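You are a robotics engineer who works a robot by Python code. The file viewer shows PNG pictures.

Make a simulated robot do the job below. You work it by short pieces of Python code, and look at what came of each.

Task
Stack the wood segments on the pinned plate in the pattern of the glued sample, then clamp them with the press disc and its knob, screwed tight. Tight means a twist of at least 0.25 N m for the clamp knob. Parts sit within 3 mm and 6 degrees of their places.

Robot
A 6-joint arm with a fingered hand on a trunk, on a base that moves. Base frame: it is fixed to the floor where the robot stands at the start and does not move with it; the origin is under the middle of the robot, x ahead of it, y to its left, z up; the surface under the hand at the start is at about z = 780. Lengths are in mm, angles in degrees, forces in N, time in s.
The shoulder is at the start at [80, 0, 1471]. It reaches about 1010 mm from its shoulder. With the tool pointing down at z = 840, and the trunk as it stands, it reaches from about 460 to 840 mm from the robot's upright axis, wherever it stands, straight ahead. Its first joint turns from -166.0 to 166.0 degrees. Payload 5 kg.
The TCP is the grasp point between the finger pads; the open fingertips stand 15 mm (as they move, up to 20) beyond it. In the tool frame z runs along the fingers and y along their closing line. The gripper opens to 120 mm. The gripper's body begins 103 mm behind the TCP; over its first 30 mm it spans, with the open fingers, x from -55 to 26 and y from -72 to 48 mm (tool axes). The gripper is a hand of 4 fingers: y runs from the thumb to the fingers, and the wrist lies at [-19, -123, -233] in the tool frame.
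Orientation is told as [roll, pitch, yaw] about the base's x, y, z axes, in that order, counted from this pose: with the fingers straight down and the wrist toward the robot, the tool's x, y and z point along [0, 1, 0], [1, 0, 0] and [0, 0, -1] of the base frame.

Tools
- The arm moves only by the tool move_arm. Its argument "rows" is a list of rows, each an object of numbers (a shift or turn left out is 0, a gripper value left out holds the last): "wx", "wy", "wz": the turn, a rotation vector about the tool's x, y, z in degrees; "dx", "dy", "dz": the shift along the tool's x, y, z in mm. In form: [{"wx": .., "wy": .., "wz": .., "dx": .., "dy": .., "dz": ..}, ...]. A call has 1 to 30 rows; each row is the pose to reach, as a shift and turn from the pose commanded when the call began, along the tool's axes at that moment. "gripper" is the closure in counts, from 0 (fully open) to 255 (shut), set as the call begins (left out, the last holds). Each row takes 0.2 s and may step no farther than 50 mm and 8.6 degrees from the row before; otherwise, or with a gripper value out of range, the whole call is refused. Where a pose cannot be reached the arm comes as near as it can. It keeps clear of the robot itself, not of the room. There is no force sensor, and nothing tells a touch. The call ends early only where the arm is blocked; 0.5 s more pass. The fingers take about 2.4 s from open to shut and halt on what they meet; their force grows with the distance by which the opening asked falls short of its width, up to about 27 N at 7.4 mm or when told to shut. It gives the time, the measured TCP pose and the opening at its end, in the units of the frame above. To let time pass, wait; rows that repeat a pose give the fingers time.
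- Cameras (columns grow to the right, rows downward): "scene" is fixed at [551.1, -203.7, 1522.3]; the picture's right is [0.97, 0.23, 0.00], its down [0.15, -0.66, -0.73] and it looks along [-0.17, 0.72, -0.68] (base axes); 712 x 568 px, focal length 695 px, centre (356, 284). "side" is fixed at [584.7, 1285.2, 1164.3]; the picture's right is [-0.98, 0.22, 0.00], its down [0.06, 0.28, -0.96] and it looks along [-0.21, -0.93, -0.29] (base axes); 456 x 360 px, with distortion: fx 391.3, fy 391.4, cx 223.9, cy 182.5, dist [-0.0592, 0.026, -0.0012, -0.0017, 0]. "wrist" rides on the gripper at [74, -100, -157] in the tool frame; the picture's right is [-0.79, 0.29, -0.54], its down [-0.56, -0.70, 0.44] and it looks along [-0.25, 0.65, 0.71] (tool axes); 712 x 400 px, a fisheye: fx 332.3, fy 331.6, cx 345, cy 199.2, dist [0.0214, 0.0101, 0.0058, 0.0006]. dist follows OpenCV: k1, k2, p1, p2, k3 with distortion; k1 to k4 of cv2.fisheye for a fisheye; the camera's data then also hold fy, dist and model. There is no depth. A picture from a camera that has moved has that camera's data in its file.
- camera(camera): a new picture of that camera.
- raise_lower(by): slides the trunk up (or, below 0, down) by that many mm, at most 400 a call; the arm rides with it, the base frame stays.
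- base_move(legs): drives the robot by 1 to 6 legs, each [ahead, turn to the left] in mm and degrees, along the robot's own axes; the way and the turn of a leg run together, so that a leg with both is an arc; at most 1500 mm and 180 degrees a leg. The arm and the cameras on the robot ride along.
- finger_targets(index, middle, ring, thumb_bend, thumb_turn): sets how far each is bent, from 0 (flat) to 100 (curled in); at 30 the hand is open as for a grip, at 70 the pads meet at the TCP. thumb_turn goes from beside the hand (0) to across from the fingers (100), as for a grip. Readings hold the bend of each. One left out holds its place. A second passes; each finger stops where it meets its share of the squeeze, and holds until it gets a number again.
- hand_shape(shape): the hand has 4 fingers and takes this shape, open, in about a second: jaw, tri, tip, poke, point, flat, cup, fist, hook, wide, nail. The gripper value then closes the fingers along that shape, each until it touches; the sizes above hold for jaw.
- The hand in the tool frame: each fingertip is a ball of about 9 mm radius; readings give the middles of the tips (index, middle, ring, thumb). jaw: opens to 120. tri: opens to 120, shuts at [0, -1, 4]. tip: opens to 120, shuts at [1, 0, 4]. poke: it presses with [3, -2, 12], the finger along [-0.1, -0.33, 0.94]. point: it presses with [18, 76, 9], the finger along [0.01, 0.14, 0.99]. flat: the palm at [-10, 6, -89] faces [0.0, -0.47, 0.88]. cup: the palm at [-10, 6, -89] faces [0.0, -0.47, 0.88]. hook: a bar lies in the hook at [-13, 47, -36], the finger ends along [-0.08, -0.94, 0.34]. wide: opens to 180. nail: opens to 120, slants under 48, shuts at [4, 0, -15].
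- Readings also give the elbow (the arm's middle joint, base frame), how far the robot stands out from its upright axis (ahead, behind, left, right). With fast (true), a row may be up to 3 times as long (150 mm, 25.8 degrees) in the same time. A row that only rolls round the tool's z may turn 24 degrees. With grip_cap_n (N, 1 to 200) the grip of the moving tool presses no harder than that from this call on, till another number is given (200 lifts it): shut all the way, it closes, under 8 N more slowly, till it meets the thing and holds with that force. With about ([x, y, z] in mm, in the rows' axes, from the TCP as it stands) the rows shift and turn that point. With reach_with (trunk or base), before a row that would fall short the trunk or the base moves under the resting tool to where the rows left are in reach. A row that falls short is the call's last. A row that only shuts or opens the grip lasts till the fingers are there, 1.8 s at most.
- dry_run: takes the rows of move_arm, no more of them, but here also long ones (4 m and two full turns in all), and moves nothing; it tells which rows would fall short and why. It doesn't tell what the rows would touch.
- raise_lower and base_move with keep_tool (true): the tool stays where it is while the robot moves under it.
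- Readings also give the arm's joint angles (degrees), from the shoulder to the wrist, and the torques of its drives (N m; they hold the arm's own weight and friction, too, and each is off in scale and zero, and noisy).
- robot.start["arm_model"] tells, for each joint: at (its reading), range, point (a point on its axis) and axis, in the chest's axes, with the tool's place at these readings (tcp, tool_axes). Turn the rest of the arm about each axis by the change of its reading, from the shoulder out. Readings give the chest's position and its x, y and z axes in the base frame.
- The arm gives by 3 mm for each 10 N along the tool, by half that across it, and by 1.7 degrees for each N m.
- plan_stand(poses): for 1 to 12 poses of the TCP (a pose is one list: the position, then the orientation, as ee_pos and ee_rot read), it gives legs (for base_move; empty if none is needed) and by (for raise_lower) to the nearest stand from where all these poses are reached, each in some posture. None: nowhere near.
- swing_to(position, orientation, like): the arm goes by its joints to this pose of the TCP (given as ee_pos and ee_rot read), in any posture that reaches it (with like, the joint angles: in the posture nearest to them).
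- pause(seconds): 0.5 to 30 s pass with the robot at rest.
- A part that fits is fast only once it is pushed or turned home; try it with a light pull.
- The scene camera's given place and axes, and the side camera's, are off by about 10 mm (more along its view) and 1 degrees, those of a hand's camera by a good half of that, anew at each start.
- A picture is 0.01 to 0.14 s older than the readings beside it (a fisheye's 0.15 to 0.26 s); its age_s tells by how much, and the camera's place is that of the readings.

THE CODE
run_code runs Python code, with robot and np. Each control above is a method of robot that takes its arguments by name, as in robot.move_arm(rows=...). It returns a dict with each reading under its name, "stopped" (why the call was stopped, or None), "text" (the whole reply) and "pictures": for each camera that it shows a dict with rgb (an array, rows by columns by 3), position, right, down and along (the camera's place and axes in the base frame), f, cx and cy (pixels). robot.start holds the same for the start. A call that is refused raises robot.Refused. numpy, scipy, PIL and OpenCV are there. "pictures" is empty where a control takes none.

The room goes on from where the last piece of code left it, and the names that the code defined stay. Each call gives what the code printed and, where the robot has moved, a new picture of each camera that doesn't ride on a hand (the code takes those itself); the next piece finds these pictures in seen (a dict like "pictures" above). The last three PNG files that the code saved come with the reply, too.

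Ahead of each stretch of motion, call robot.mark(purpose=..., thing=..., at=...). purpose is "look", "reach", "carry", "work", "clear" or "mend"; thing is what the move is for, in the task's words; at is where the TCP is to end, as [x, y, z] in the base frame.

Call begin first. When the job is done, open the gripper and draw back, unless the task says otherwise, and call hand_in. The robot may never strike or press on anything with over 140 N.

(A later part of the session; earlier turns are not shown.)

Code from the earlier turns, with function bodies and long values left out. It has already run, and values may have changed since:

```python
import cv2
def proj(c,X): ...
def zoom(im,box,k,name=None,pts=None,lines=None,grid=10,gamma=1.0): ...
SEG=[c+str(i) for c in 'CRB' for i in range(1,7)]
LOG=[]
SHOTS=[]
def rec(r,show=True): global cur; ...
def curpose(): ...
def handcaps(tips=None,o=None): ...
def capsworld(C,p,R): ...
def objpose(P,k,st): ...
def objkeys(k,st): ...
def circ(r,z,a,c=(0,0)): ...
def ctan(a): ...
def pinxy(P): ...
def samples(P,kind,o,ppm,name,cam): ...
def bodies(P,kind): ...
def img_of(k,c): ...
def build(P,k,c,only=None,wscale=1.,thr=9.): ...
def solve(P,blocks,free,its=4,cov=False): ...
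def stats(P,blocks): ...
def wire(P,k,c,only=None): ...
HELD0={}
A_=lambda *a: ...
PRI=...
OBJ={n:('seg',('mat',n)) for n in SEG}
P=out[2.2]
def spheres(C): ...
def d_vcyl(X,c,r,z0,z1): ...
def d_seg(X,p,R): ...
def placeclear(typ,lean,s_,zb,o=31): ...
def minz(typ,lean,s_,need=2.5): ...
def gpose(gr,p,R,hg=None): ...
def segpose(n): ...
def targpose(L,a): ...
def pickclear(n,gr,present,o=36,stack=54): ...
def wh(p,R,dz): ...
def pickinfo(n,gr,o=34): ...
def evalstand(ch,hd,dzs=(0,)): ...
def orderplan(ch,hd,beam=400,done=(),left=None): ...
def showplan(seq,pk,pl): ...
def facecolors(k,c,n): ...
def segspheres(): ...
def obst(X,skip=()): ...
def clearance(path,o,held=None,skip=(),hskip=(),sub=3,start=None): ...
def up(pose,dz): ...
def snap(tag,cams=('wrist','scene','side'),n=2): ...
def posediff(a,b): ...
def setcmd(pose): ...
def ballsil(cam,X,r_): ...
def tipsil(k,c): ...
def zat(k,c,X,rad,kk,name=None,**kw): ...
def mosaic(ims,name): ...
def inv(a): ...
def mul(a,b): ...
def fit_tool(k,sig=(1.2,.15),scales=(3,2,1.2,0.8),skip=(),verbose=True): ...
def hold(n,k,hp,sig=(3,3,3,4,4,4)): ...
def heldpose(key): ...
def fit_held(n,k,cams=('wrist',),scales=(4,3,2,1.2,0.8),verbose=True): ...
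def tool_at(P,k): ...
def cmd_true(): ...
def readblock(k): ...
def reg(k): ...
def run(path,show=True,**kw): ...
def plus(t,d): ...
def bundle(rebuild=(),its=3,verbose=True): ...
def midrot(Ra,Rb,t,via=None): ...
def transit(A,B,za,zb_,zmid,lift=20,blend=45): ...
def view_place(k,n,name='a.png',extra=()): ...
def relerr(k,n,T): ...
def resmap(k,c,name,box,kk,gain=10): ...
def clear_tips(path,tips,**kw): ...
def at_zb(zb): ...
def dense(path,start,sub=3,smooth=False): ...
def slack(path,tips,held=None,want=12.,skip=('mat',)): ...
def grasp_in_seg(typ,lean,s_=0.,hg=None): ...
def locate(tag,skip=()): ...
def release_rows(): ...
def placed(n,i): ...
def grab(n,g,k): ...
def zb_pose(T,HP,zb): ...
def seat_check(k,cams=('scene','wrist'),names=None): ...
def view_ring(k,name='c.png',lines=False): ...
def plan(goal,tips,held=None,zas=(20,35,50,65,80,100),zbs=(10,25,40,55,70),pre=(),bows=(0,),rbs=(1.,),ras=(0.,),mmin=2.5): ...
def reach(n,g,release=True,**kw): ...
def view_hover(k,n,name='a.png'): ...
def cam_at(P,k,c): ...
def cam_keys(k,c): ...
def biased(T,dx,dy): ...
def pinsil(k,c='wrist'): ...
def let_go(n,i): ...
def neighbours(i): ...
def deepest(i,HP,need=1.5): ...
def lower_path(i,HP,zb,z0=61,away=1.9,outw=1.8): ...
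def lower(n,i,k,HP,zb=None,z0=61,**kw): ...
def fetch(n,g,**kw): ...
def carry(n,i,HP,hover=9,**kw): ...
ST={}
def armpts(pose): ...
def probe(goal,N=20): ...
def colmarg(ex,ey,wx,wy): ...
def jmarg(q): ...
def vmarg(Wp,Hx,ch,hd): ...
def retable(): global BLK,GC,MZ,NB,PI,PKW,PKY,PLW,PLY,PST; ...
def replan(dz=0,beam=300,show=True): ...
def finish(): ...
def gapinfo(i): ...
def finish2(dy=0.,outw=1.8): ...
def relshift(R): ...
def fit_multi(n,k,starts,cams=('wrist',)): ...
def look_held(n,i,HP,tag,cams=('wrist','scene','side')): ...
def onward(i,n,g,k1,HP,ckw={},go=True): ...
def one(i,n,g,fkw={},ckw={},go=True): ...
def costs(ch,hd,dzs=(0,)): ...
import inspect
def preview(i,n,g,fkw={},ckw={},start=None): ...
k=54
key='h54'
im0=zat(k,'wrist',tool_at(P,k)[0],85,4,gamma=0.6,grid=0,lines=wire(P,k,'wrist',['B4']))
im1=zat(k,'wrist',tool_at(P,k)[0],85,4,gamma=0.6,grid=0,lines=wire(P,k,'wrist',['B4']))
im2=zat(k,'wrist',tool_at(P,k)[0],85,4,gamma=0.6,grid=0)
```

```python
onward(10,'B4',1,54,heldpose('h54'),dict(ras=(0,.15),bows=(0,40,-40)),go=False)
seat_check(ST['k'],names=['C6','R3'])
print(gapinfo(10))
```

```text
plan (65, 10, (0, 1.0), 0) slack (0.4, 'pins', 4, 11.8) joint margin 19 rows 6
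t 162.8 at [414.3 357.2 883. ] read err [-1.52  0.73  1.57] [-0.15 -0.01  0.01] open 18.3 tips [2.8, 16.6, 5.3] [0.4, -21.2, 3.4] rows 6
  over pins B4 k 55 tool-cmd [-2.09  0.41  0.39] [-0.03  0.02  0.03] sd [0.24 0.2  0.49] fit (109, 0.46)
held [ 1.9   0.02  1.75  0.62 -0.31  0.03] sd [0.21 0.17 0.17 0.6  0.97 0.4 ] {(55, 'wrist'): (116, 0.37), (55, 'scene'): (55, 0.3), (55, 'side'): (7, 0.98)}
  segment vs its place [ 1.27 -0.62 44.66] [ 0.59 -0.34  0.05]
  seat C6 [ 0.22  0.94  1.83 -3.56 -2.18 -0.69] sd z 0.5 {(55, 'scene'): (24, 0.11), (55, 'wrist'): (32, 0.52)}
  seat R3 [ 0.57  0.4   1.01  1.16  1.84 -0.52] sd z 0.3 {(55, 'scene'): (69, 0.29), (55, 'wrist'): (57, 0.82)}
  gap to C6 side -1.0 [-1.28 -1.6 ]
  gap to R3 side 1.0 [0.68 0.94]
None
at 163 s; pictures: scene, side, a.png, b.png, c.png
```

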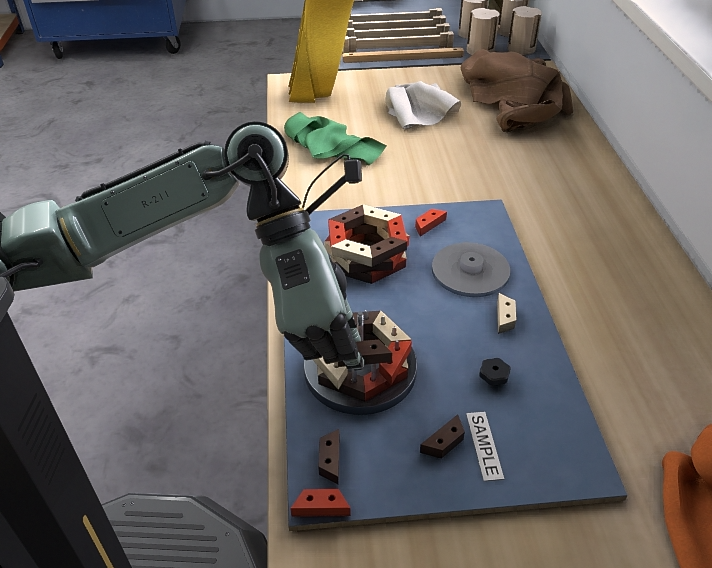

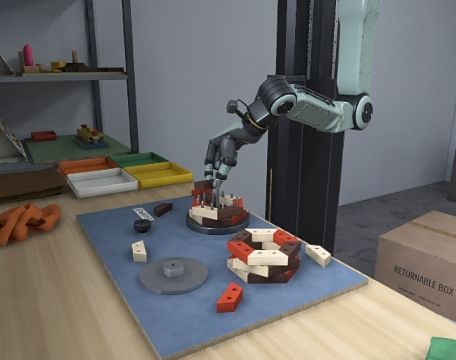

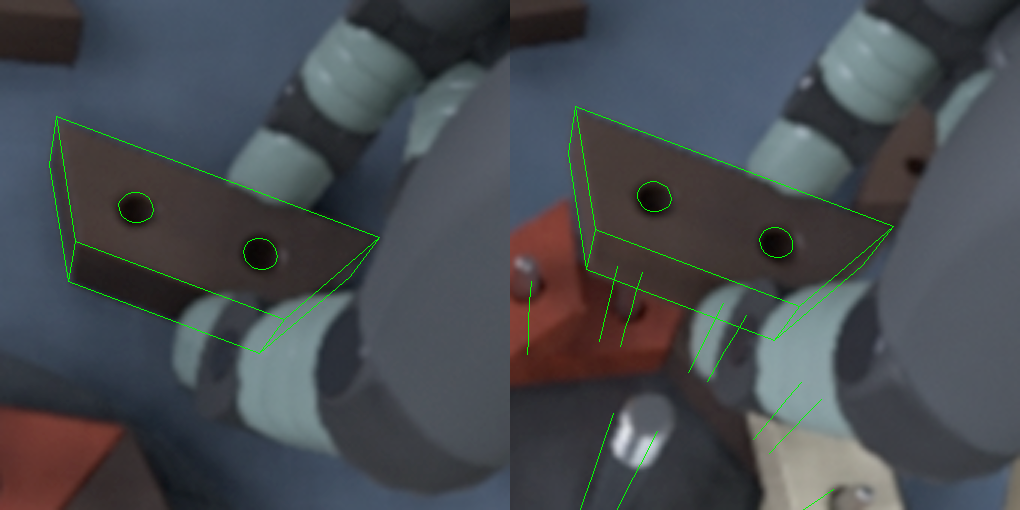

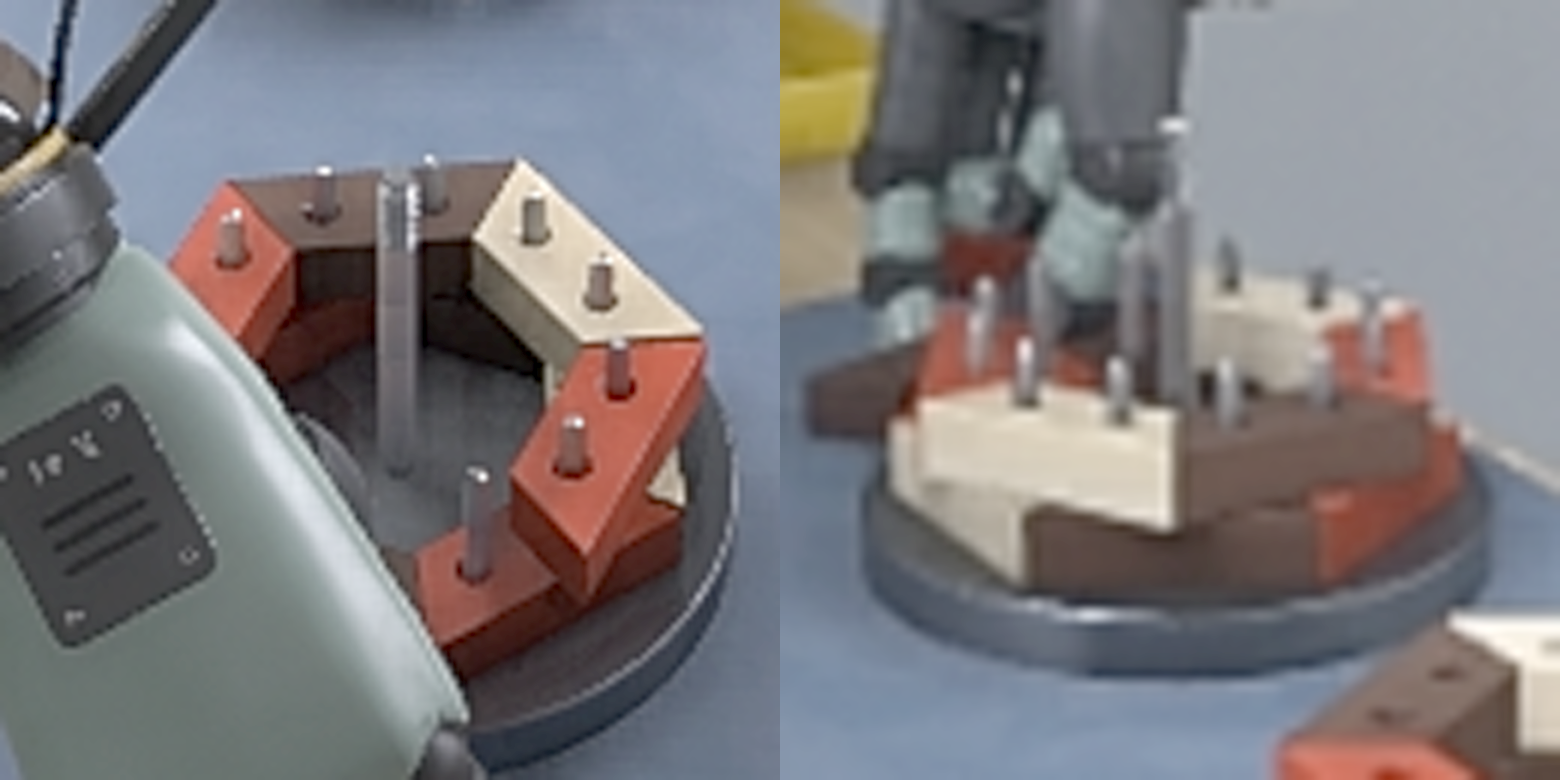

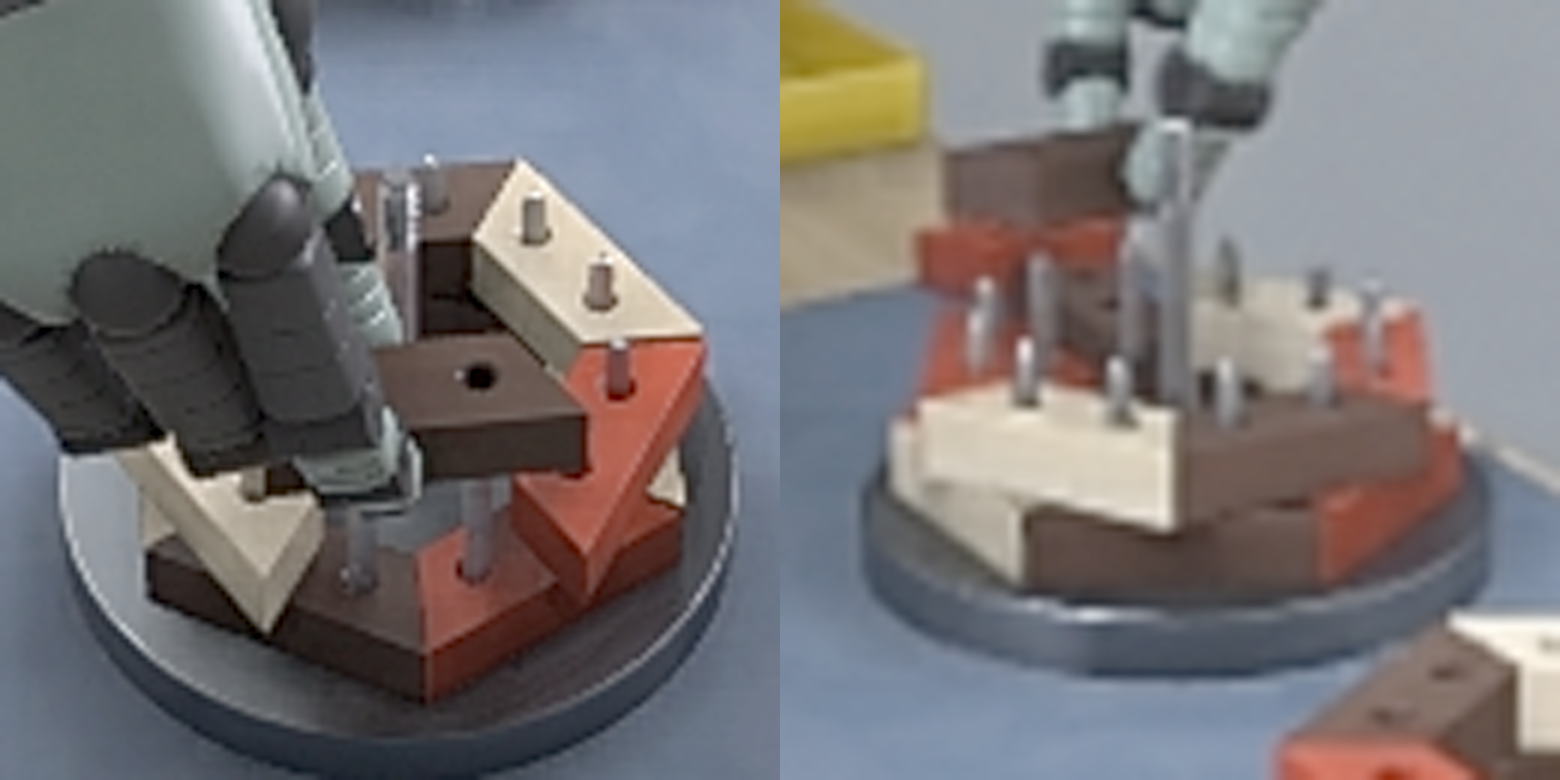

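```python
k=55
ns=[n for n in SHOTS[k]['objs'] if n in SEG or n=='plate']
zoom(SHOTS[k]['wrist']['rgb'],(150,50,560,400),4,'a.png',gamma=0.7,grid=0,lines=wire(P,k,'wrist',['B4','C6','R3','R2','B2','B5','B3','R6'])+pinsil(k))
zoom(SHOTS[k]['wrist']['rgb'],(0,0,712,400),2,'b.png',gamma=0.7,grid=0)
print(P['t55'],posediff(tool_at(P,55),cmd_true()),posediff(curpose(),cmd_true()))
```

```text
[-1.4  -0.32 -2.76 -0.03  0.02  0.03] (array([-1.4 , -0.32, -2.76]), array([-0.03,  0.02,  0.03])) (array([-0.64,  0.31, -1.48]), array([-0.06,  0.01,  0.11]))
at 163 s; pictures: a.png, b.png
```

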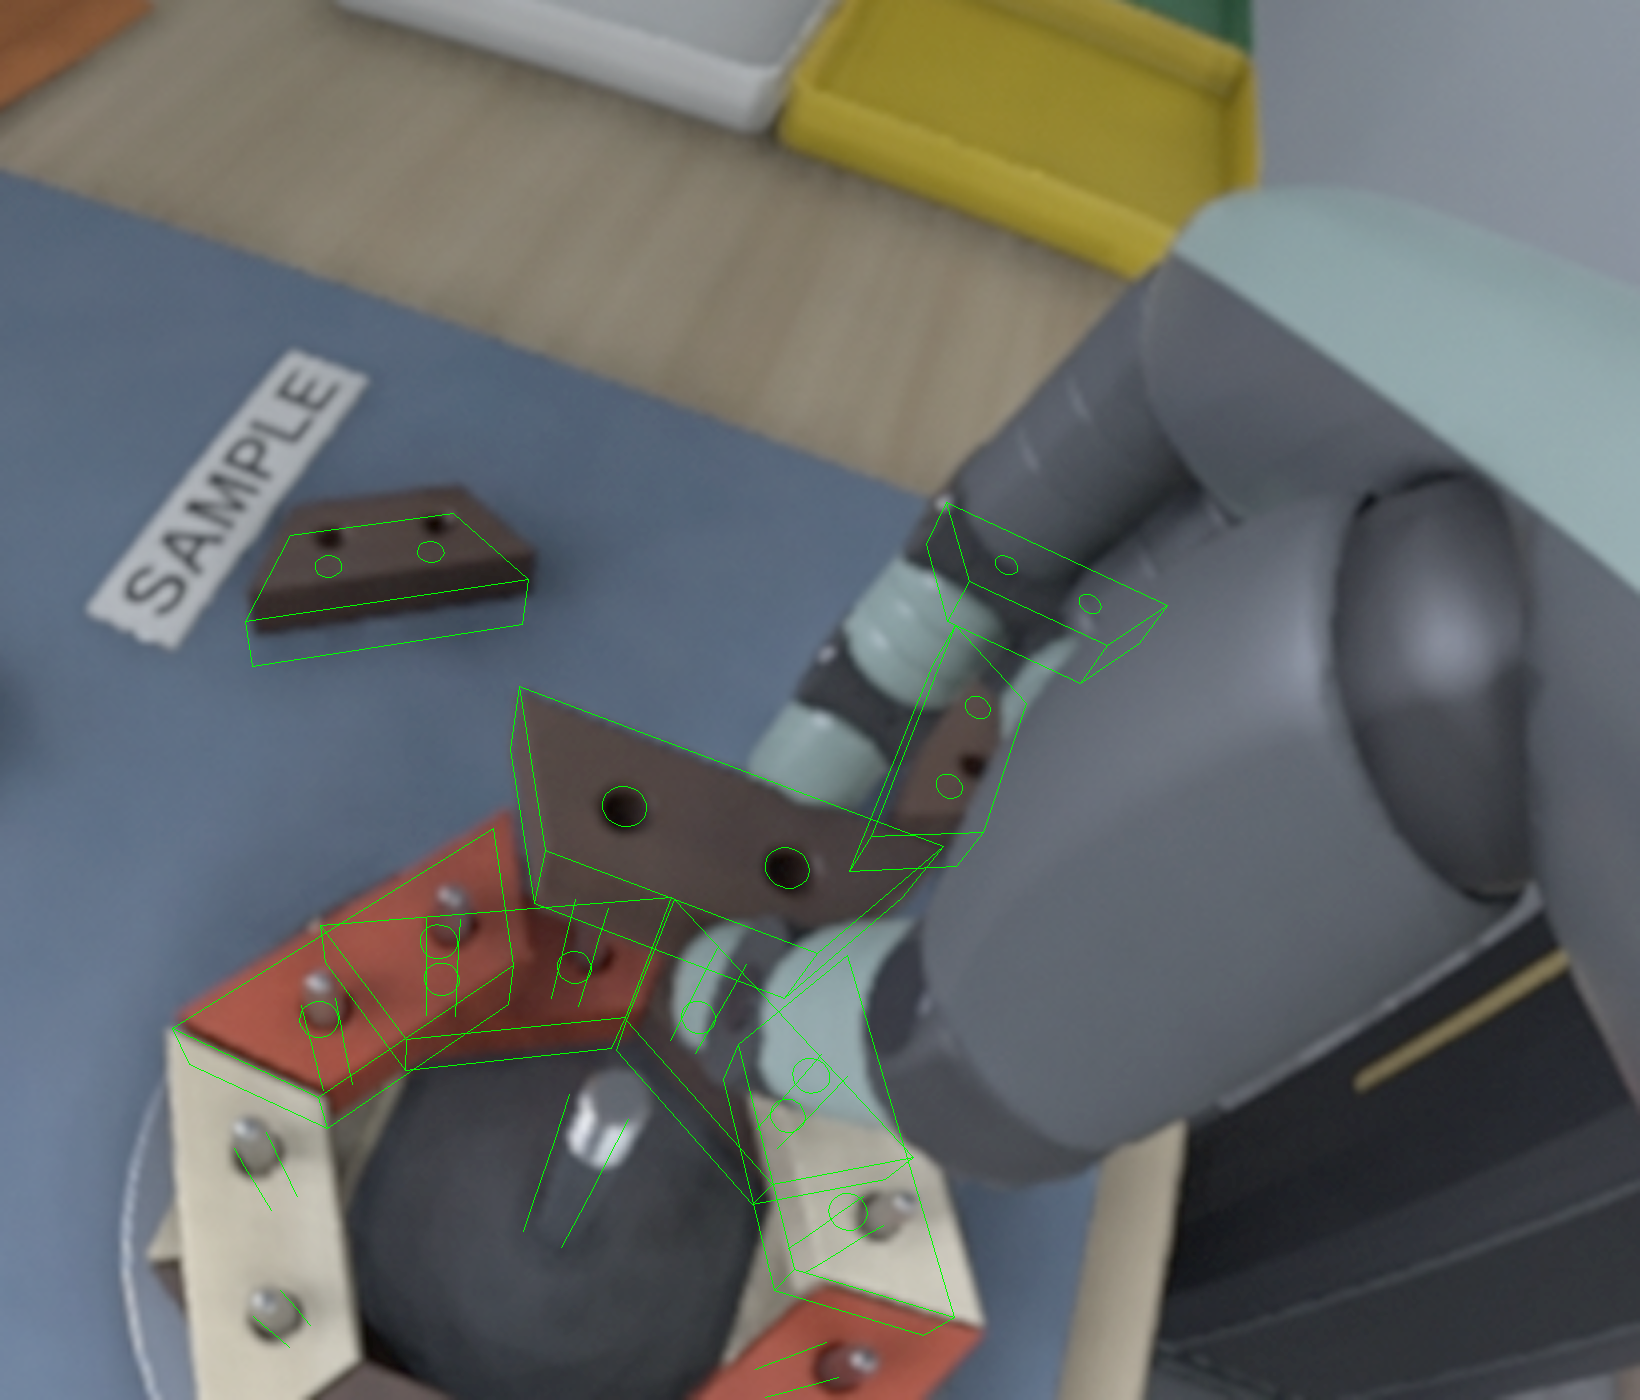

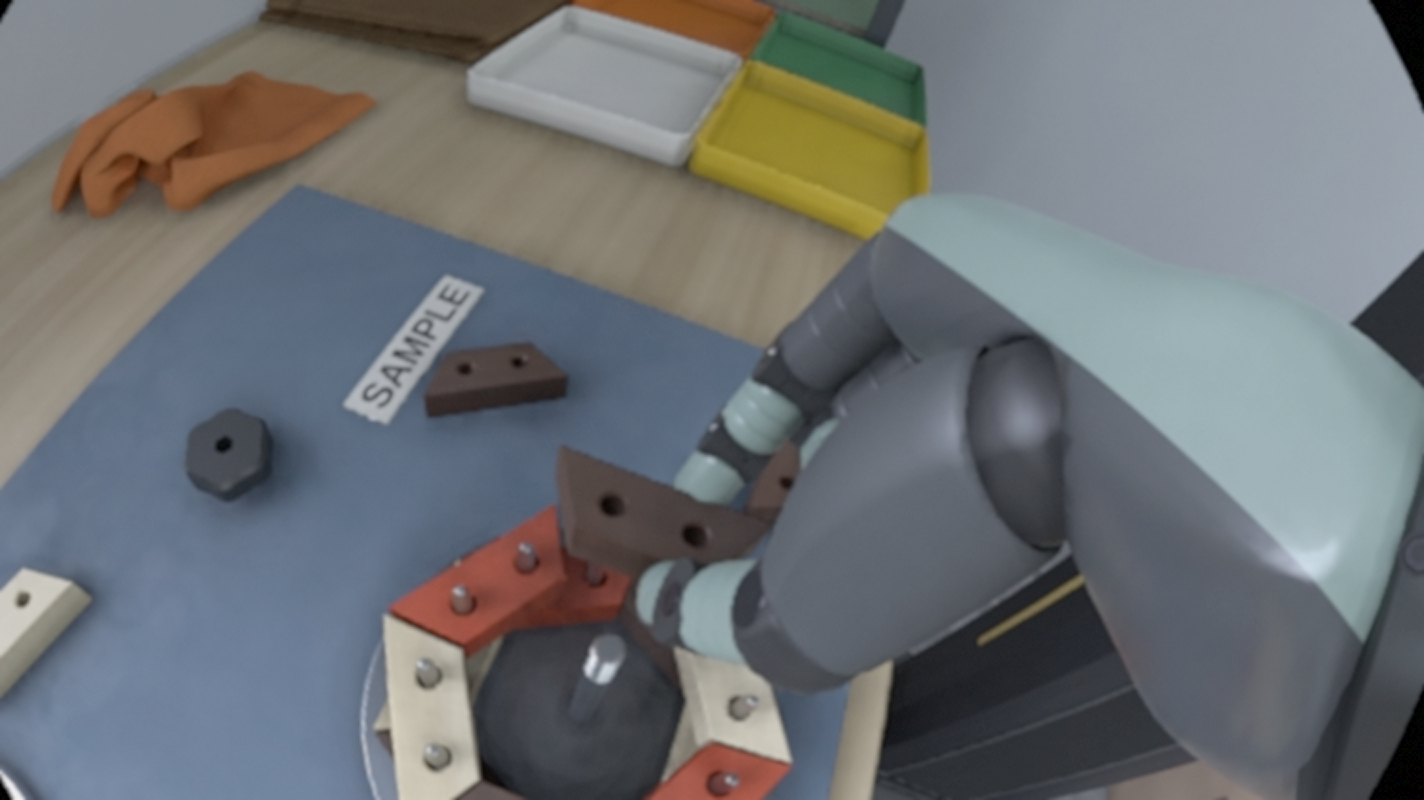

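```python
from PIL import Image
ims=[]
for k in (47,51,53,54,55):
    im=SHOTS[k]['wrist']['rgb']; print(k,im.shape,{kk:(np.round(v,2) if not isinstance(v,str) else v) for kk,v in SHOTS[k]['wrist'].items() if kk not in ('rgb','f32','lin')})
r=robot.camera(camera='wrist'); pw=r['pictures']['wrist']; print({kk:v for kk,v in pw.items() if kk!='rgb'})
a=[SHOTS[k]['wrist']['rgb'] for k in (47,53,54,55)]+[pw['rgb']]
out=[]
for im in a:
    c=cv2.resize(im[80:360,330:610],None,fx=2,fy=2,interpolation=cv2.INTER_CUBIC).copy()
    for x in range(0,560,80): c[:,x]=(0,255,0); c[x,:]=(0,255,0)
    out.append(c)
Image.fromarray(np.vstack([np.hstack(out[:3]),np.hstack(out[3:]+[out[0]*0])])).save('a.png')
```

```text
47 (400, 712, 3) {'position': array([ 298.1,  306.8, 1057. ]), 'right': array([ 0.84, -0.48,  0.25]), 'down': array([-0.24, -0.74, -0.62]), 'along': array([ 0.49,  0.46, -0.74]), 'f': np.float64(332.3), 'cx': np.float64(345.0), 'cy': np.float64(199.2), 'fy': np.float64(331.6), 'dist': array([0.02, 0.01, 0.01, 0.  ]), 'model': 'fisheye', 'age_s': np.float64(0.19)}
51 (400, 712, 3) {'position': array([ 392. ,  547.5, 1013.6]), 'right': array([ 0.07, -0.67,  0.74]), 'down': array([-0.84, -0.43, -0.31]), 'along': array([ 0.53, -0.6 , -0.6 ]), 'f': np.float64(332.3), 'cx': np.float64(345.0), 'cy': np.float64(199.2), 'fy': np.float64(331.6), 'dist': array([0.02, 0.01, 0.01, 0.  ]), 'model': 'fisheye', 'age_s': np.float64(0.2)}
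53 (400, 712, 3) {'position': array([388. , 545.4, 970.4]), 'right': array([ 0.08, -0.65,  0.75]), 'down': array([-0.83, -0.46, -0.32]), 'along': array([ 0.56, -0.6 , -0.58]), 'f': np.float64(332.3), 'cx': np.float64(345.0), 'cy': np.float64(199.2), 'fy': np.float64(331.6), 'dist': array([0.02, 0.01, 0.01, 0.  ]), 'model': 'fisheye', 'age_s': np.float64(0.2)}
54 (400, 712, 3) {'position': array([403.8, 388.5, 978.6]), 'right': array([-0.63, -0.73,  0.25]), 'down': array([-0.68,  0.38, -0.63]), 'along': array([ 0.37, -0.57, -0.74]), 'f': np.float64(332.3), 'cx': np.float64(345.0), 'cy': np.float64(199.2), 'fy': np.float64(331.6), 'dist': array([0.02, 0.01, 0.01, 0.  ]), 'model': 'fisheye', 'age_s': np.float64(0.19)}
55 (400, 712, 3) {'position': array([ 398. ,  455.8, 1059.2]), 'right': array([-0.81, -0.54,  0.22]), 'down': array([-0.55,  0.57, -0.6 ]), 'along': array([ 0.2 , -0.61, -0.77]), 'f': np.float64(332.3), 'cx': np.float64(345.0), 'cy': np.float64(199.2), 'fy': np.float64(331.6), 'dist': array([0.02, 0.01, 0.01, 0.  ]), 'model': 'fisheye', 'age_s': np.float64(0.2)}
{'position': array([ 398. ,  455.8, 1059.2]), 'right': array([-0.81, -0.54,  0.22]), 'down': array([-0.55,  0.57, -0.6 ]), 'along': array([ 0.2 , -0.61, -0.77]), 'f': 332.3, 'cx': 345.0, 'cy': 199.2, 'fy': 331.6, 'dist': array([0.02, 0.01, 0.01, 0.  ]), 'model': 'fisheye', 'age_s': 0.204}
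at 163 s; pictures: a.png
```

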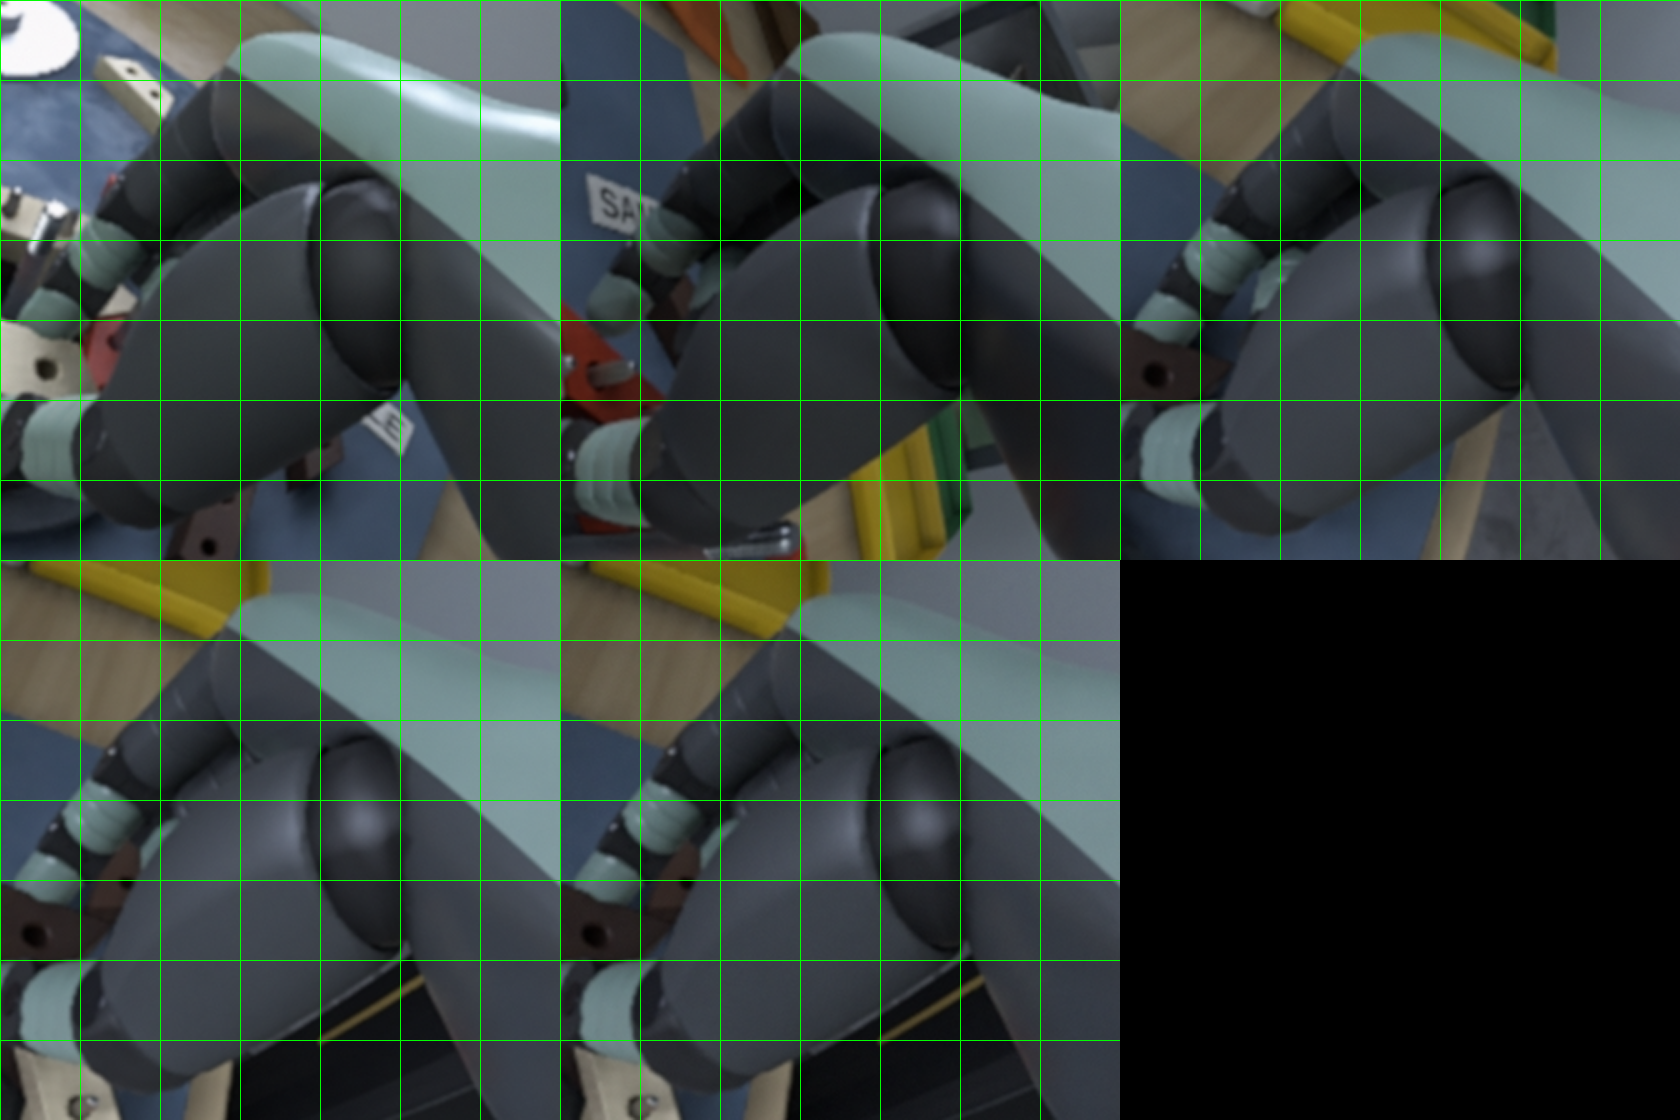

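```python
from scipy.optimize import least_squares
k=55
def segpt(n,sg,k=55):
    p,R=objpose(P,k,SHOTS[k]['objs'][n][1]); return p+R@A_(0,sg*P['Rp'][0]*0.258819,18)
cam=cam_at(P,k,'wrist')
for n in ['B5','B3','R3','C5','C6','R4','R2','C4']:
    print(n,[((proj(cam,segpt(n,s))-[150,50])*4).round(0) for s in (-1,1)])
print({x:P[x] for x in ('wc','wi','T0','pl','zm','plg','sc','sd')})
ims=[zat(k,'scene',tool_at(P,k)[0],65,6,gamma=0.65,grid=0,lines=wire(P,k,'scene',['B4','C6','R3','C5','R2','plate'])),zat(k,'side',tool_at(P,k)[0],39,10,gamma=0.65,grid=0,lines=wire(P,k,'side',['B4','C5','plate']))]
mosaic(ims,'a.png')
k=54; zoom(SHOTS[k]['wrist']['rgb'],(0,0,712,400),2,'b.png',gamma=0.7,grid=0,lines=wire(P,k,'wrist'))
k=53; zoom(SHOTS[k]['wrist']['rgb'],(0,0,712,400),2,'c.png',gamma=0.7,grid=0,lines=wire(P,k,'wrist'))
```

```text
B5 [array([327., 565.]), array([429., 550.])]
B3 [array([976., 706.]), array([948., 785.])]
R3 [array([437., 940.]), array([ 318., 1018.])]
C5 [array([ 258., 1159.]), array([ 274., 1314.])]
C6 [array([ 847., 1211.]), array([ 810., 1074.])]
R4 [array([ 696., 1468.]), array([ 809., 1363.])]
R2 [array([573., 966.]), array([440., 978.])]
C4 [array([-603., 1095.]), array([-525., 1013.])]
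{'wc': array([-1.62,  2.24,  5.43,  0.06, -0.03, -0.07]), 'wi': array([-1.2 , -0.87, -0.28,  0.03,  0.66]), 'T0': array([-0.05,  0.1 , -0.39,  0.09, -0.05, -0.03]), 'pl': array([410.48, 408.24,  17.62]), 'zm': array([793.65]), 'plg': array([77.53, 16.05,  2.85, 51.6 ,  3.88, 94.6 ]), 'sc': array([-8.79, -6.08, 11.27, -0.17, -0.44, -0.78]), 'sd': array([ 3.93,  0.18, -4.88, -0.21,  0.05,  0.03])}
at 163 s; pictures: a.png, b.png, c.png
```

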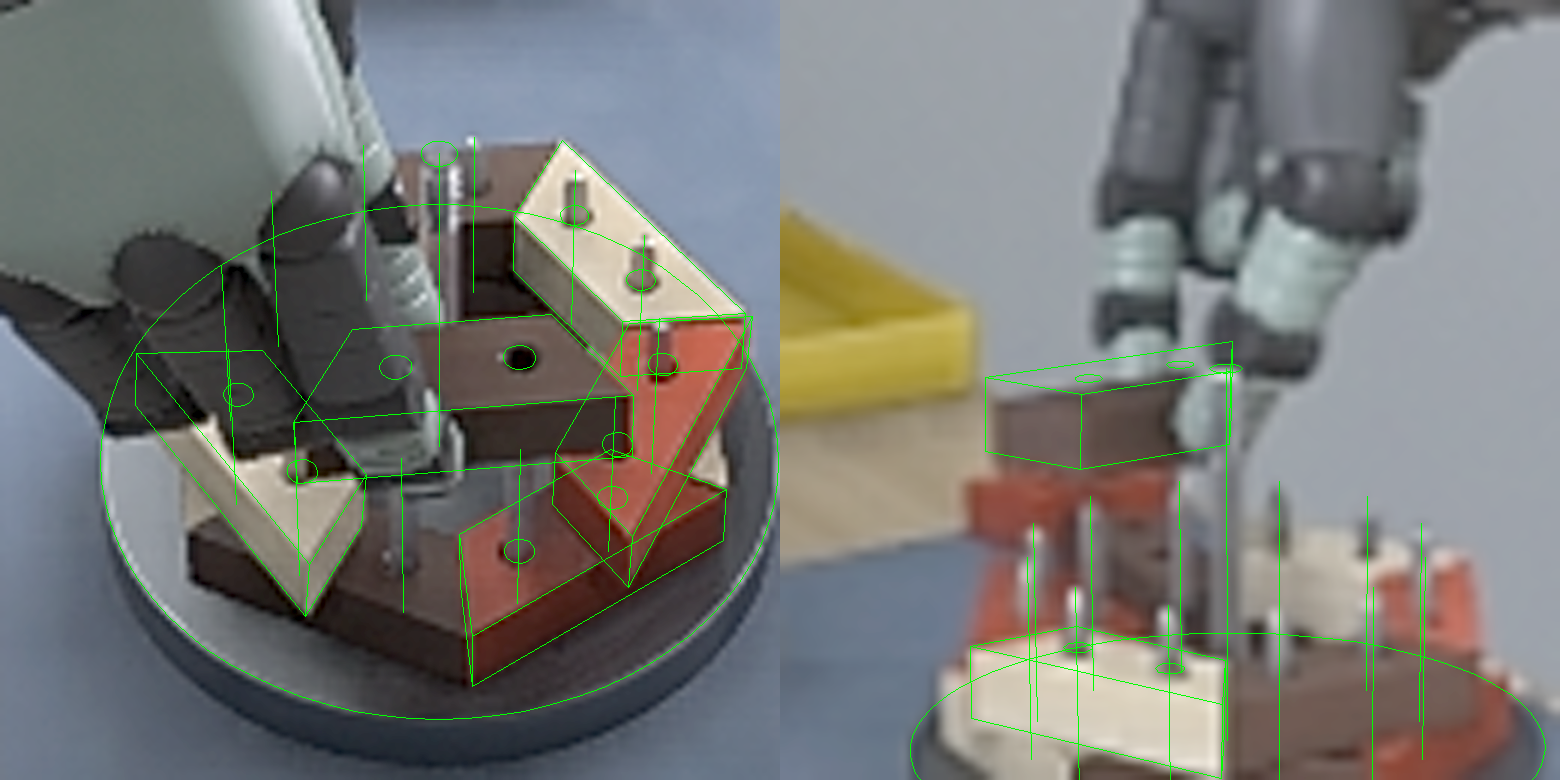

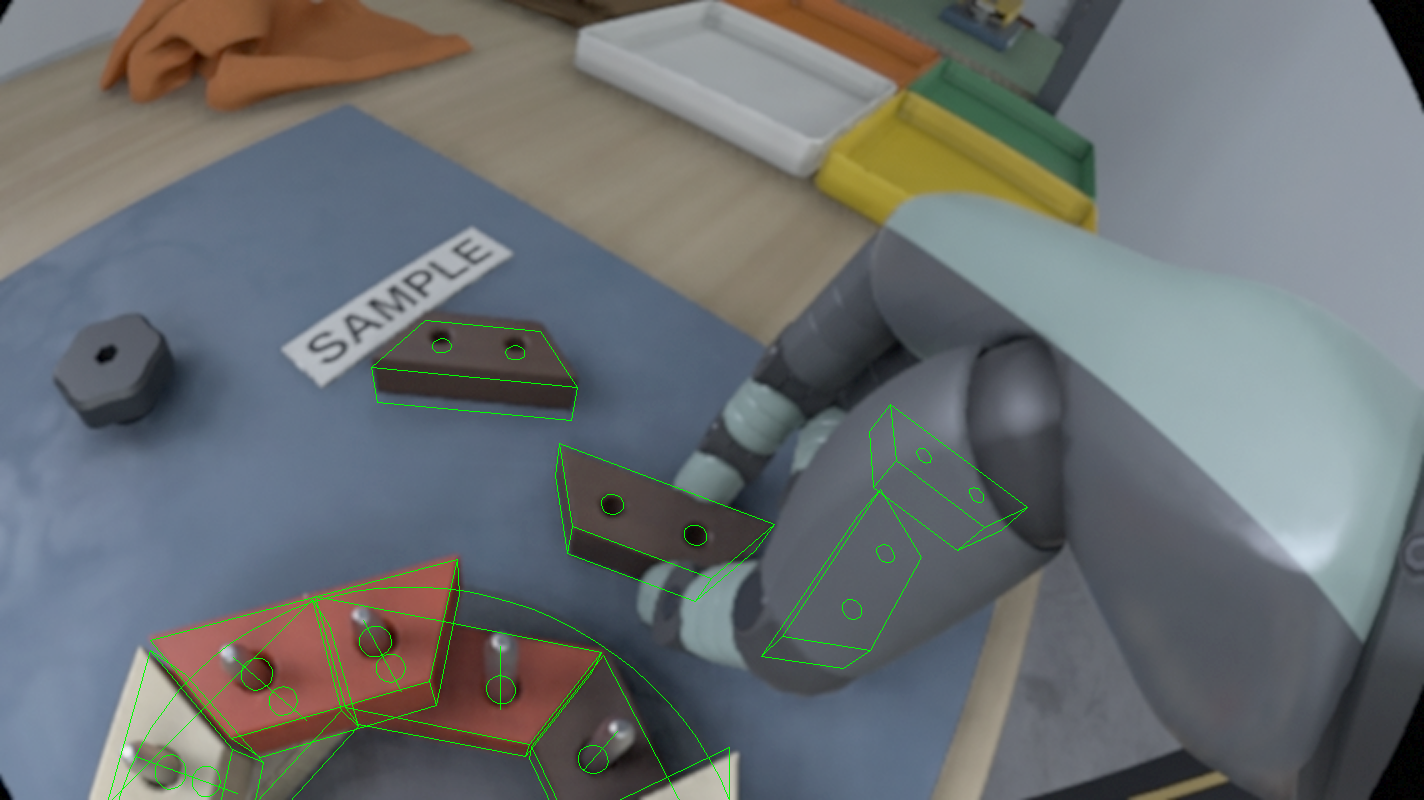

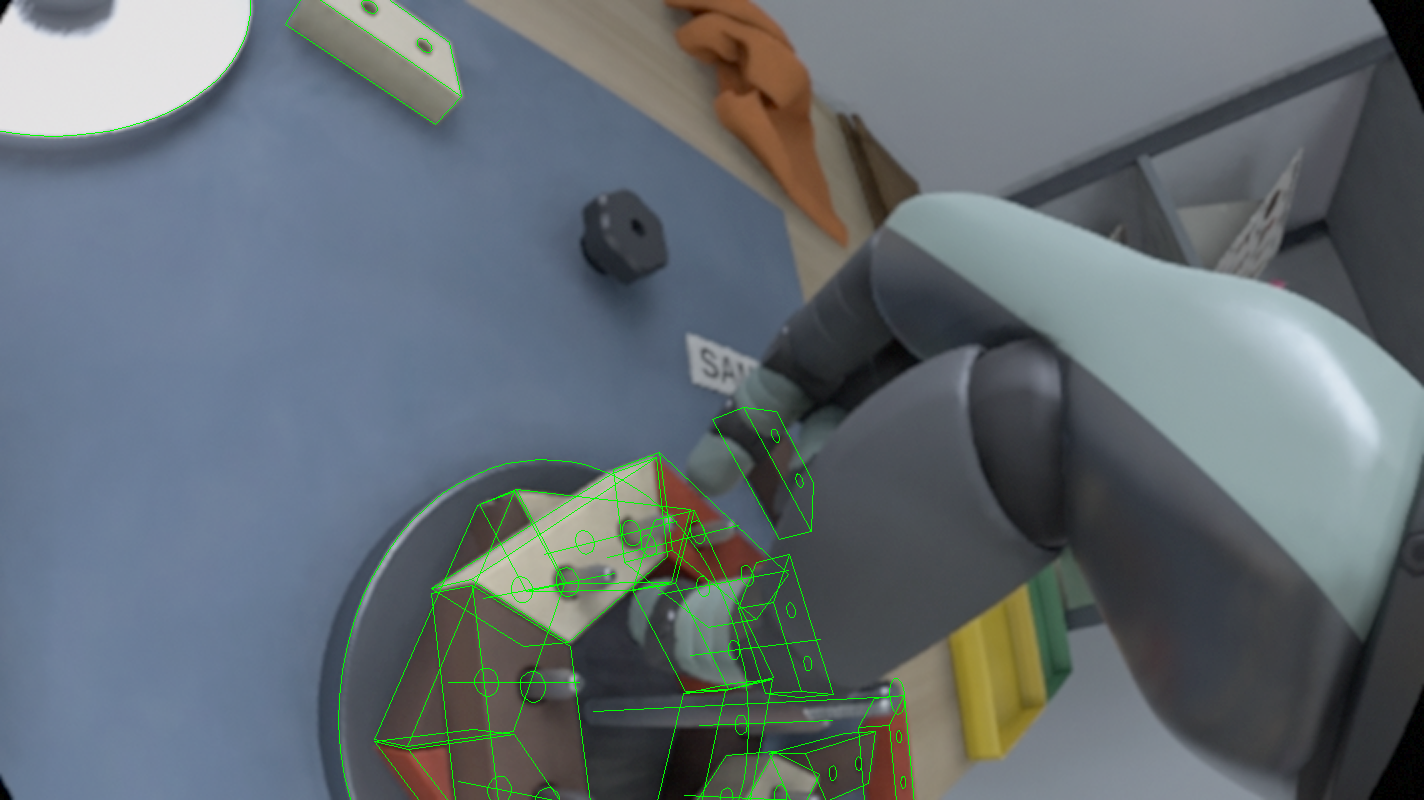

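```python
k=55
obs=[('B5',-1,(328,538)),('B5',1,(433,524)),('B3',1,(972,764)),('R3',-1,(450,925)),('R3',1,(326,1005)),('C5',-1,(256,1148)),('C5',1,(273,1313)),('C6',-1,(884,1215)),('R4',1,(842,1366)),('R2',-1,(592,955))]
Xo=np.array([segpt(n,s) for n,s,_ in obs]); Uo=np.array([u for _,_,u in obs])/4+[150,50]
t_save=P['t55'].copy()
def f_(x,w):
    P['t55']=x.copy(); r=(proj(cam_at(P,55,'wrist'),Xo)-Uo).ravel(); return np.r_[r,x[3:]*w]
for w in (0,10):
    s=least_squares(f_,np.zeros(6),args=(w,)); print(w,s.x.round(2),s.fun.round(1))
P['t55']=t_save
ims=[]
for k in (51,52,54,55):
    c=cam_at(P,k,'wrist')['p']; tp,tR=tool_at(P,k)
    L=[proj(cam_at(P,k,'side'),np.array([c+[0,0,0],c+20*cam_at(P,k,'wrist')['R'][:,2]])),proj(cam_at(P,k,'side'),np.array([tp,tp+tR@A_(-19,-123,-233)]))]+[proj(cam_at(P,k,'side'),np.array([a,b])) for a,b,_,_ in capsworld(handcaps(SHOTS[k]['r']['fingertips']),tp,tR)]
    ims.append(zat(k,'side',tp+[0,0,110],70,3,gamma=0.65,grid=0,lines=L))
mosaic(ims,'a.png')
```

```text
0 [  1.61  -0.52 -15.08  -0.67   0.46   0.09] [ 0.6 -0.2  0.9 -0.1  0.1  1.3 -0.2 -0.7 -1.  -0.5  0.6  1.2  0.5  1.3 -0.7 -1.9  0.1  0.5 -0.7 -0.9 -0.   0.   0. ]
10 [  1.17  -0.78 -15.05  -0.02   0.01   0.02] [ 0.8  0.1  1.  -0.   0.6  0.3 -0.5 -0.5 -1.1 -0.1  0.6  1.6  0.5  1.4 -0.9 -2.2 -0.1  0.2 -0.7 -1.  -0.2  0.1  0.2]
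at 163 s; pictures: a.png
```

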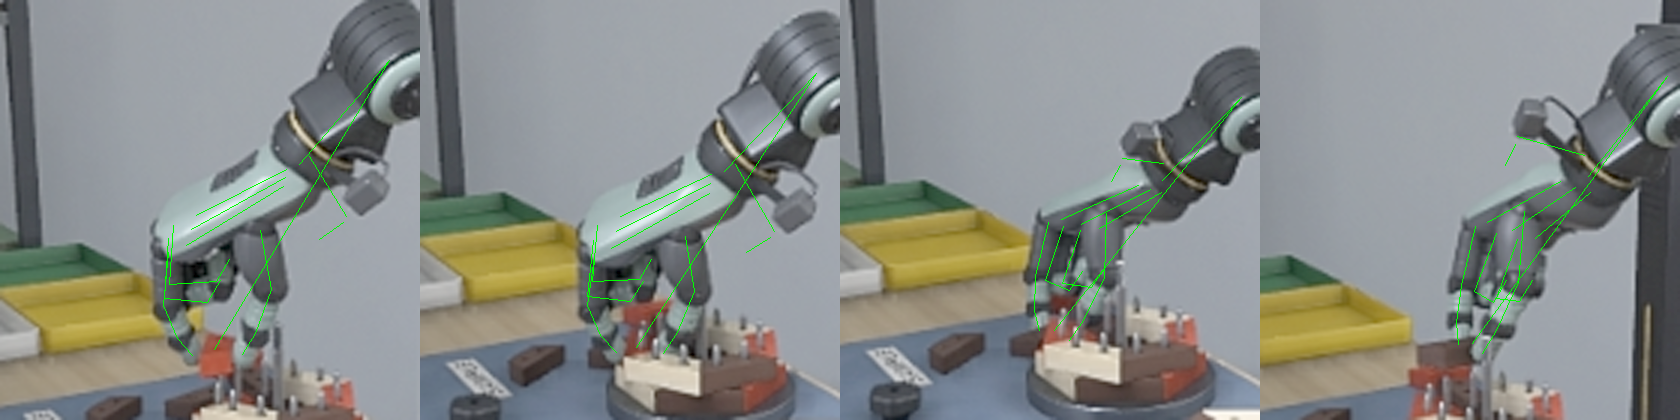

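```python
for r in LOG[-9:]:
    print({k:r[k] for k in ('time_s','ee_pos','ee_rot','opening','chest position','joint angles','joint torques','trunk travel left (down, up)','robot x, y, heading') if k in r}, r.get('cmd',[None])[0])
for k in (52,53,54,55):
    print(k,cam_at(P,k,'wrist')['p'],SHOTS[k]['wrist']['position'],P['t%d'%k],[SHOTS[k][c]['age_s'] for c in ('wrist','scene','side')],SHOTS[k]['r']['time_s'])
```

```text
{'time_s': 150.3, 'ee_pos': [524.4, 457.9, 809.3], 'ee_rot': [-15.0, -2.3, 21.9], 'opening': 17.0, 'chest position': [23.4, 201.6, 1447.0], 'joint angles': [75.3, 4.4, 0.0, 90.3, -16.0, -55.8, 1.4], 'joint torques': [-1.46, 7.68, 1.37, 9.34, -0.42, 1.24, 0.39], 'trunk travel left (down, up)': [-725.0, 115.0], 'robot x, y, heading': [21.2, 204.0, 99.1]} [524.84 456.84 809.22]
{'time_s': 152.6, 'ee_pos': [461.7, 410.2, 886.5], 'ee_rot': [-14.8, -2.4, -16.6], 'opening': 17.2, 'chest position': [23.4, 201.5, 1447.1], 'joint angles': [67.5, 2.9, 0.0, 105.0, -37.6, -88.2, 37.8], 'joint torques': [-0.37, 6.89, 1.78, 8.45, -1.1, 0.82, 0.25], 'trunk travel left (down, up)': [-725.0, 115.0], 'robot x, y, heading': [21.2, 204.0, 99.1]} [462.94 408.06 886.06]
{'time_s': 153.1, 'ee_pos': [462.0, 410.2, 886.4], 'ee_rot': [-14.8, -2.5, -16.4], 'opening': 17.1, 'chest position': [23.5, 201.6, 1447.1], 'joint angles': [67.5, 2.9, 0.0, 105.0, -37.5, -88.2, 37.7], 'joint torques': [-1.04, 7.16, 1.04, 8.69, -1.05, 0.73, 0.36], 'trunk travel left (down, up)': [-725.0, 115.0], 'robot x, y, heading': [21.2, 204.0, 99.1]} None
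{'time_s': 155.2, 'ee_pos': [464.0, 407.0, 843.0], 'ee_rot': [-16.0, -3.5, -15.0], 'opening': 17.6, 'chest position': [23.4, 201.6, 1447.0], 'joint angles': [67.3, 1.6, 0.0, 98.8, -39.1, -81.4, 41.1], 'joint torques': [-0.88, 6.19, 1.21, 8.39, -1.32, 0.82, 0.35], 'trunk travel left (down, up)': [-725.0, 115.0], 'robot x, y, heading': [21.2, 203.9, 99.0]} [462.63 407.92 842.96]
{'time_s': 156.9, 'ee_pos': [463.4, 407.1, 845.0], 'ee_rot': [-15.9, -3.5, -14.9], 'opening': 32.0, 'chest position': [23.6, 201.6, 1447.1], 'joint angles': [67.3, 1.5, 0.0, 99.1, -39.0, -81.5, 40.9], 'joint torques': [-0.83, 6.8, 1.4, 8.68, -1.1, 0.71, 0.36], 'trunk travel left (down, up)': [-725.0, 115.0], 'robot x, y, heading': [21.2, 204.0, 99.1]} [462.63 407.92 845.96]
{'time_s': 159.8, 'ee_pos': [446.8, 292.4, 809.1], 'ee_rot': [20.0, -1.7, -57.8], 'opening': 32.1, 'chest position': [23.1, 201.4, 1447.1], 'joint angles': [85.5, -12.0, 0.0, 104.6, -33.8, -64.9, 84.9], 'joint torques': [-1.67, 3.14, 1.29, 9.15, -0.91, 0.77, 0.22], 'trunk travel left (down, up)': [-725.0, 115.0], 'robot x, y, heading': [21.2, 204.0, 99.1]} [448.4  291.98 808.69]
{'time_s': 161.1, 'ee_pos': [447.0, 292.6, 808.8], 'ee_rot': [19.9, -1.7, -57.8], 'opening': 19.2, 'chest position': [23.5, 201.5, 1447.0], 'joint angles': [85.4, -12.0, 0.0, 104.5, -33.8, -64.9, 84.9], 'joint torques': [-1.26, 3.4, 1.11, 8.37, -1.0, 0.91, 0.39], 'trunk travel left (down, up)': [-725.0, 115.0], 'robot x, y, heading': [21.2, 204.0, 99.1]} [448.4  291.98 808.69]
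{'time_s': 162.8, 'ee_pos': [412.8, 357.9, 884.6], 'ee_rot': [20.6, 0.7, -73.4], 'opening': 18.3, 'chest position': [23.6, 201.6, 1447.1], 'joint angles': [67.9, -8.1, 0.0, 114.3, -40.3, -95.2, 103.9], 'joint torques': [-0.94, 3.36, 1.06, 8.49, -1.28, 0.63, 0.22], 'trunk travel left (down, up)': [-725.0, 115.0], 'robot x, y, heading': [21.2, 204.0, 99.1]} [414.32 357.17 883.03]
{'time_s': 163.3, 'ee_pos': [413.0, 358.2, 884.7], 'ee_rot': [20.6, 0.8, -73.3], 'opening': 18.3, 'chest position': [23.5, 201.6, 1447.1], 'joint angles': [67.9, -8.0, 0.0, 114.3, -40.2, -95.3, 103.8], 'joint torques': [-1.34, 3.8, 1.21, 8.12, -1.31, 0.58, 0.23], 'trunk travel left (down, up)': [-725.0, 115.0], 'robot x, y, heading': [21.2, 204.0, 99.1]} None
52 [389.13 540.69 964.51] [387.4 544.5 967.2] [-1.25 -0.77  0.87 -0.06  0.11 -0.05] [0.196, 0.102, 0.097] 155.2
53 [389.24 540.88 962.8 ] [388.  545.4 970.4] [-0.9  -0.46 -4.43  0.04  0.07 -0.03] [0.199, 0.106, 0.1] 156.9
54 [406.12 388.02 976.34] [403.8 388.5 978.6] [-0.78  0.81  0.67 -0.11 -0.01 -0.05] [0.19, 0.097, 0.091] 161.1
55 [ 397.97  454.07 1059.03] [ 398.   455.8 1059.2] [-1.4  -0.32 -2.76 -0.03  0.02  0.03] [0.204, 0.078, 0.072] 163.3
at 163 s; pictures: none, as the robot has not moved
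```

```python
rec(robot.pause(seconds=0.5),False)
print(cur['ee_pos'],cur['chest position'],cur['joint angles'])
k=snap('again B4'); SHOTS[k]['objs']['B4']=SHOTS[55]['objs']['B4']
P['t%d'%k]=P['t55'].copy()
a=SHOTS[55]['wrist']['f32']; b=SHOTS[k]['wrist']['f32']; print(np.abs(a-b).mean())
zoom(SHOTS[k]['wrist']['rgb'],(150,50,560,400),4,'a.png',gamma=0.7,grid=0,lines=wire(P,k,'wrist',['B4','C6','R3','R2','B2','B5','B3','R6'])+pinsil(k))
```

```text
[413.0, 358.2, 884.7] [23.5, 201.6, 1447.1] [67.9, -8.0, 0.0, 114.3, -40.2, -95.3, 103.8]
1.9949274
at 164 s; pictures: scene, side, a.png
```

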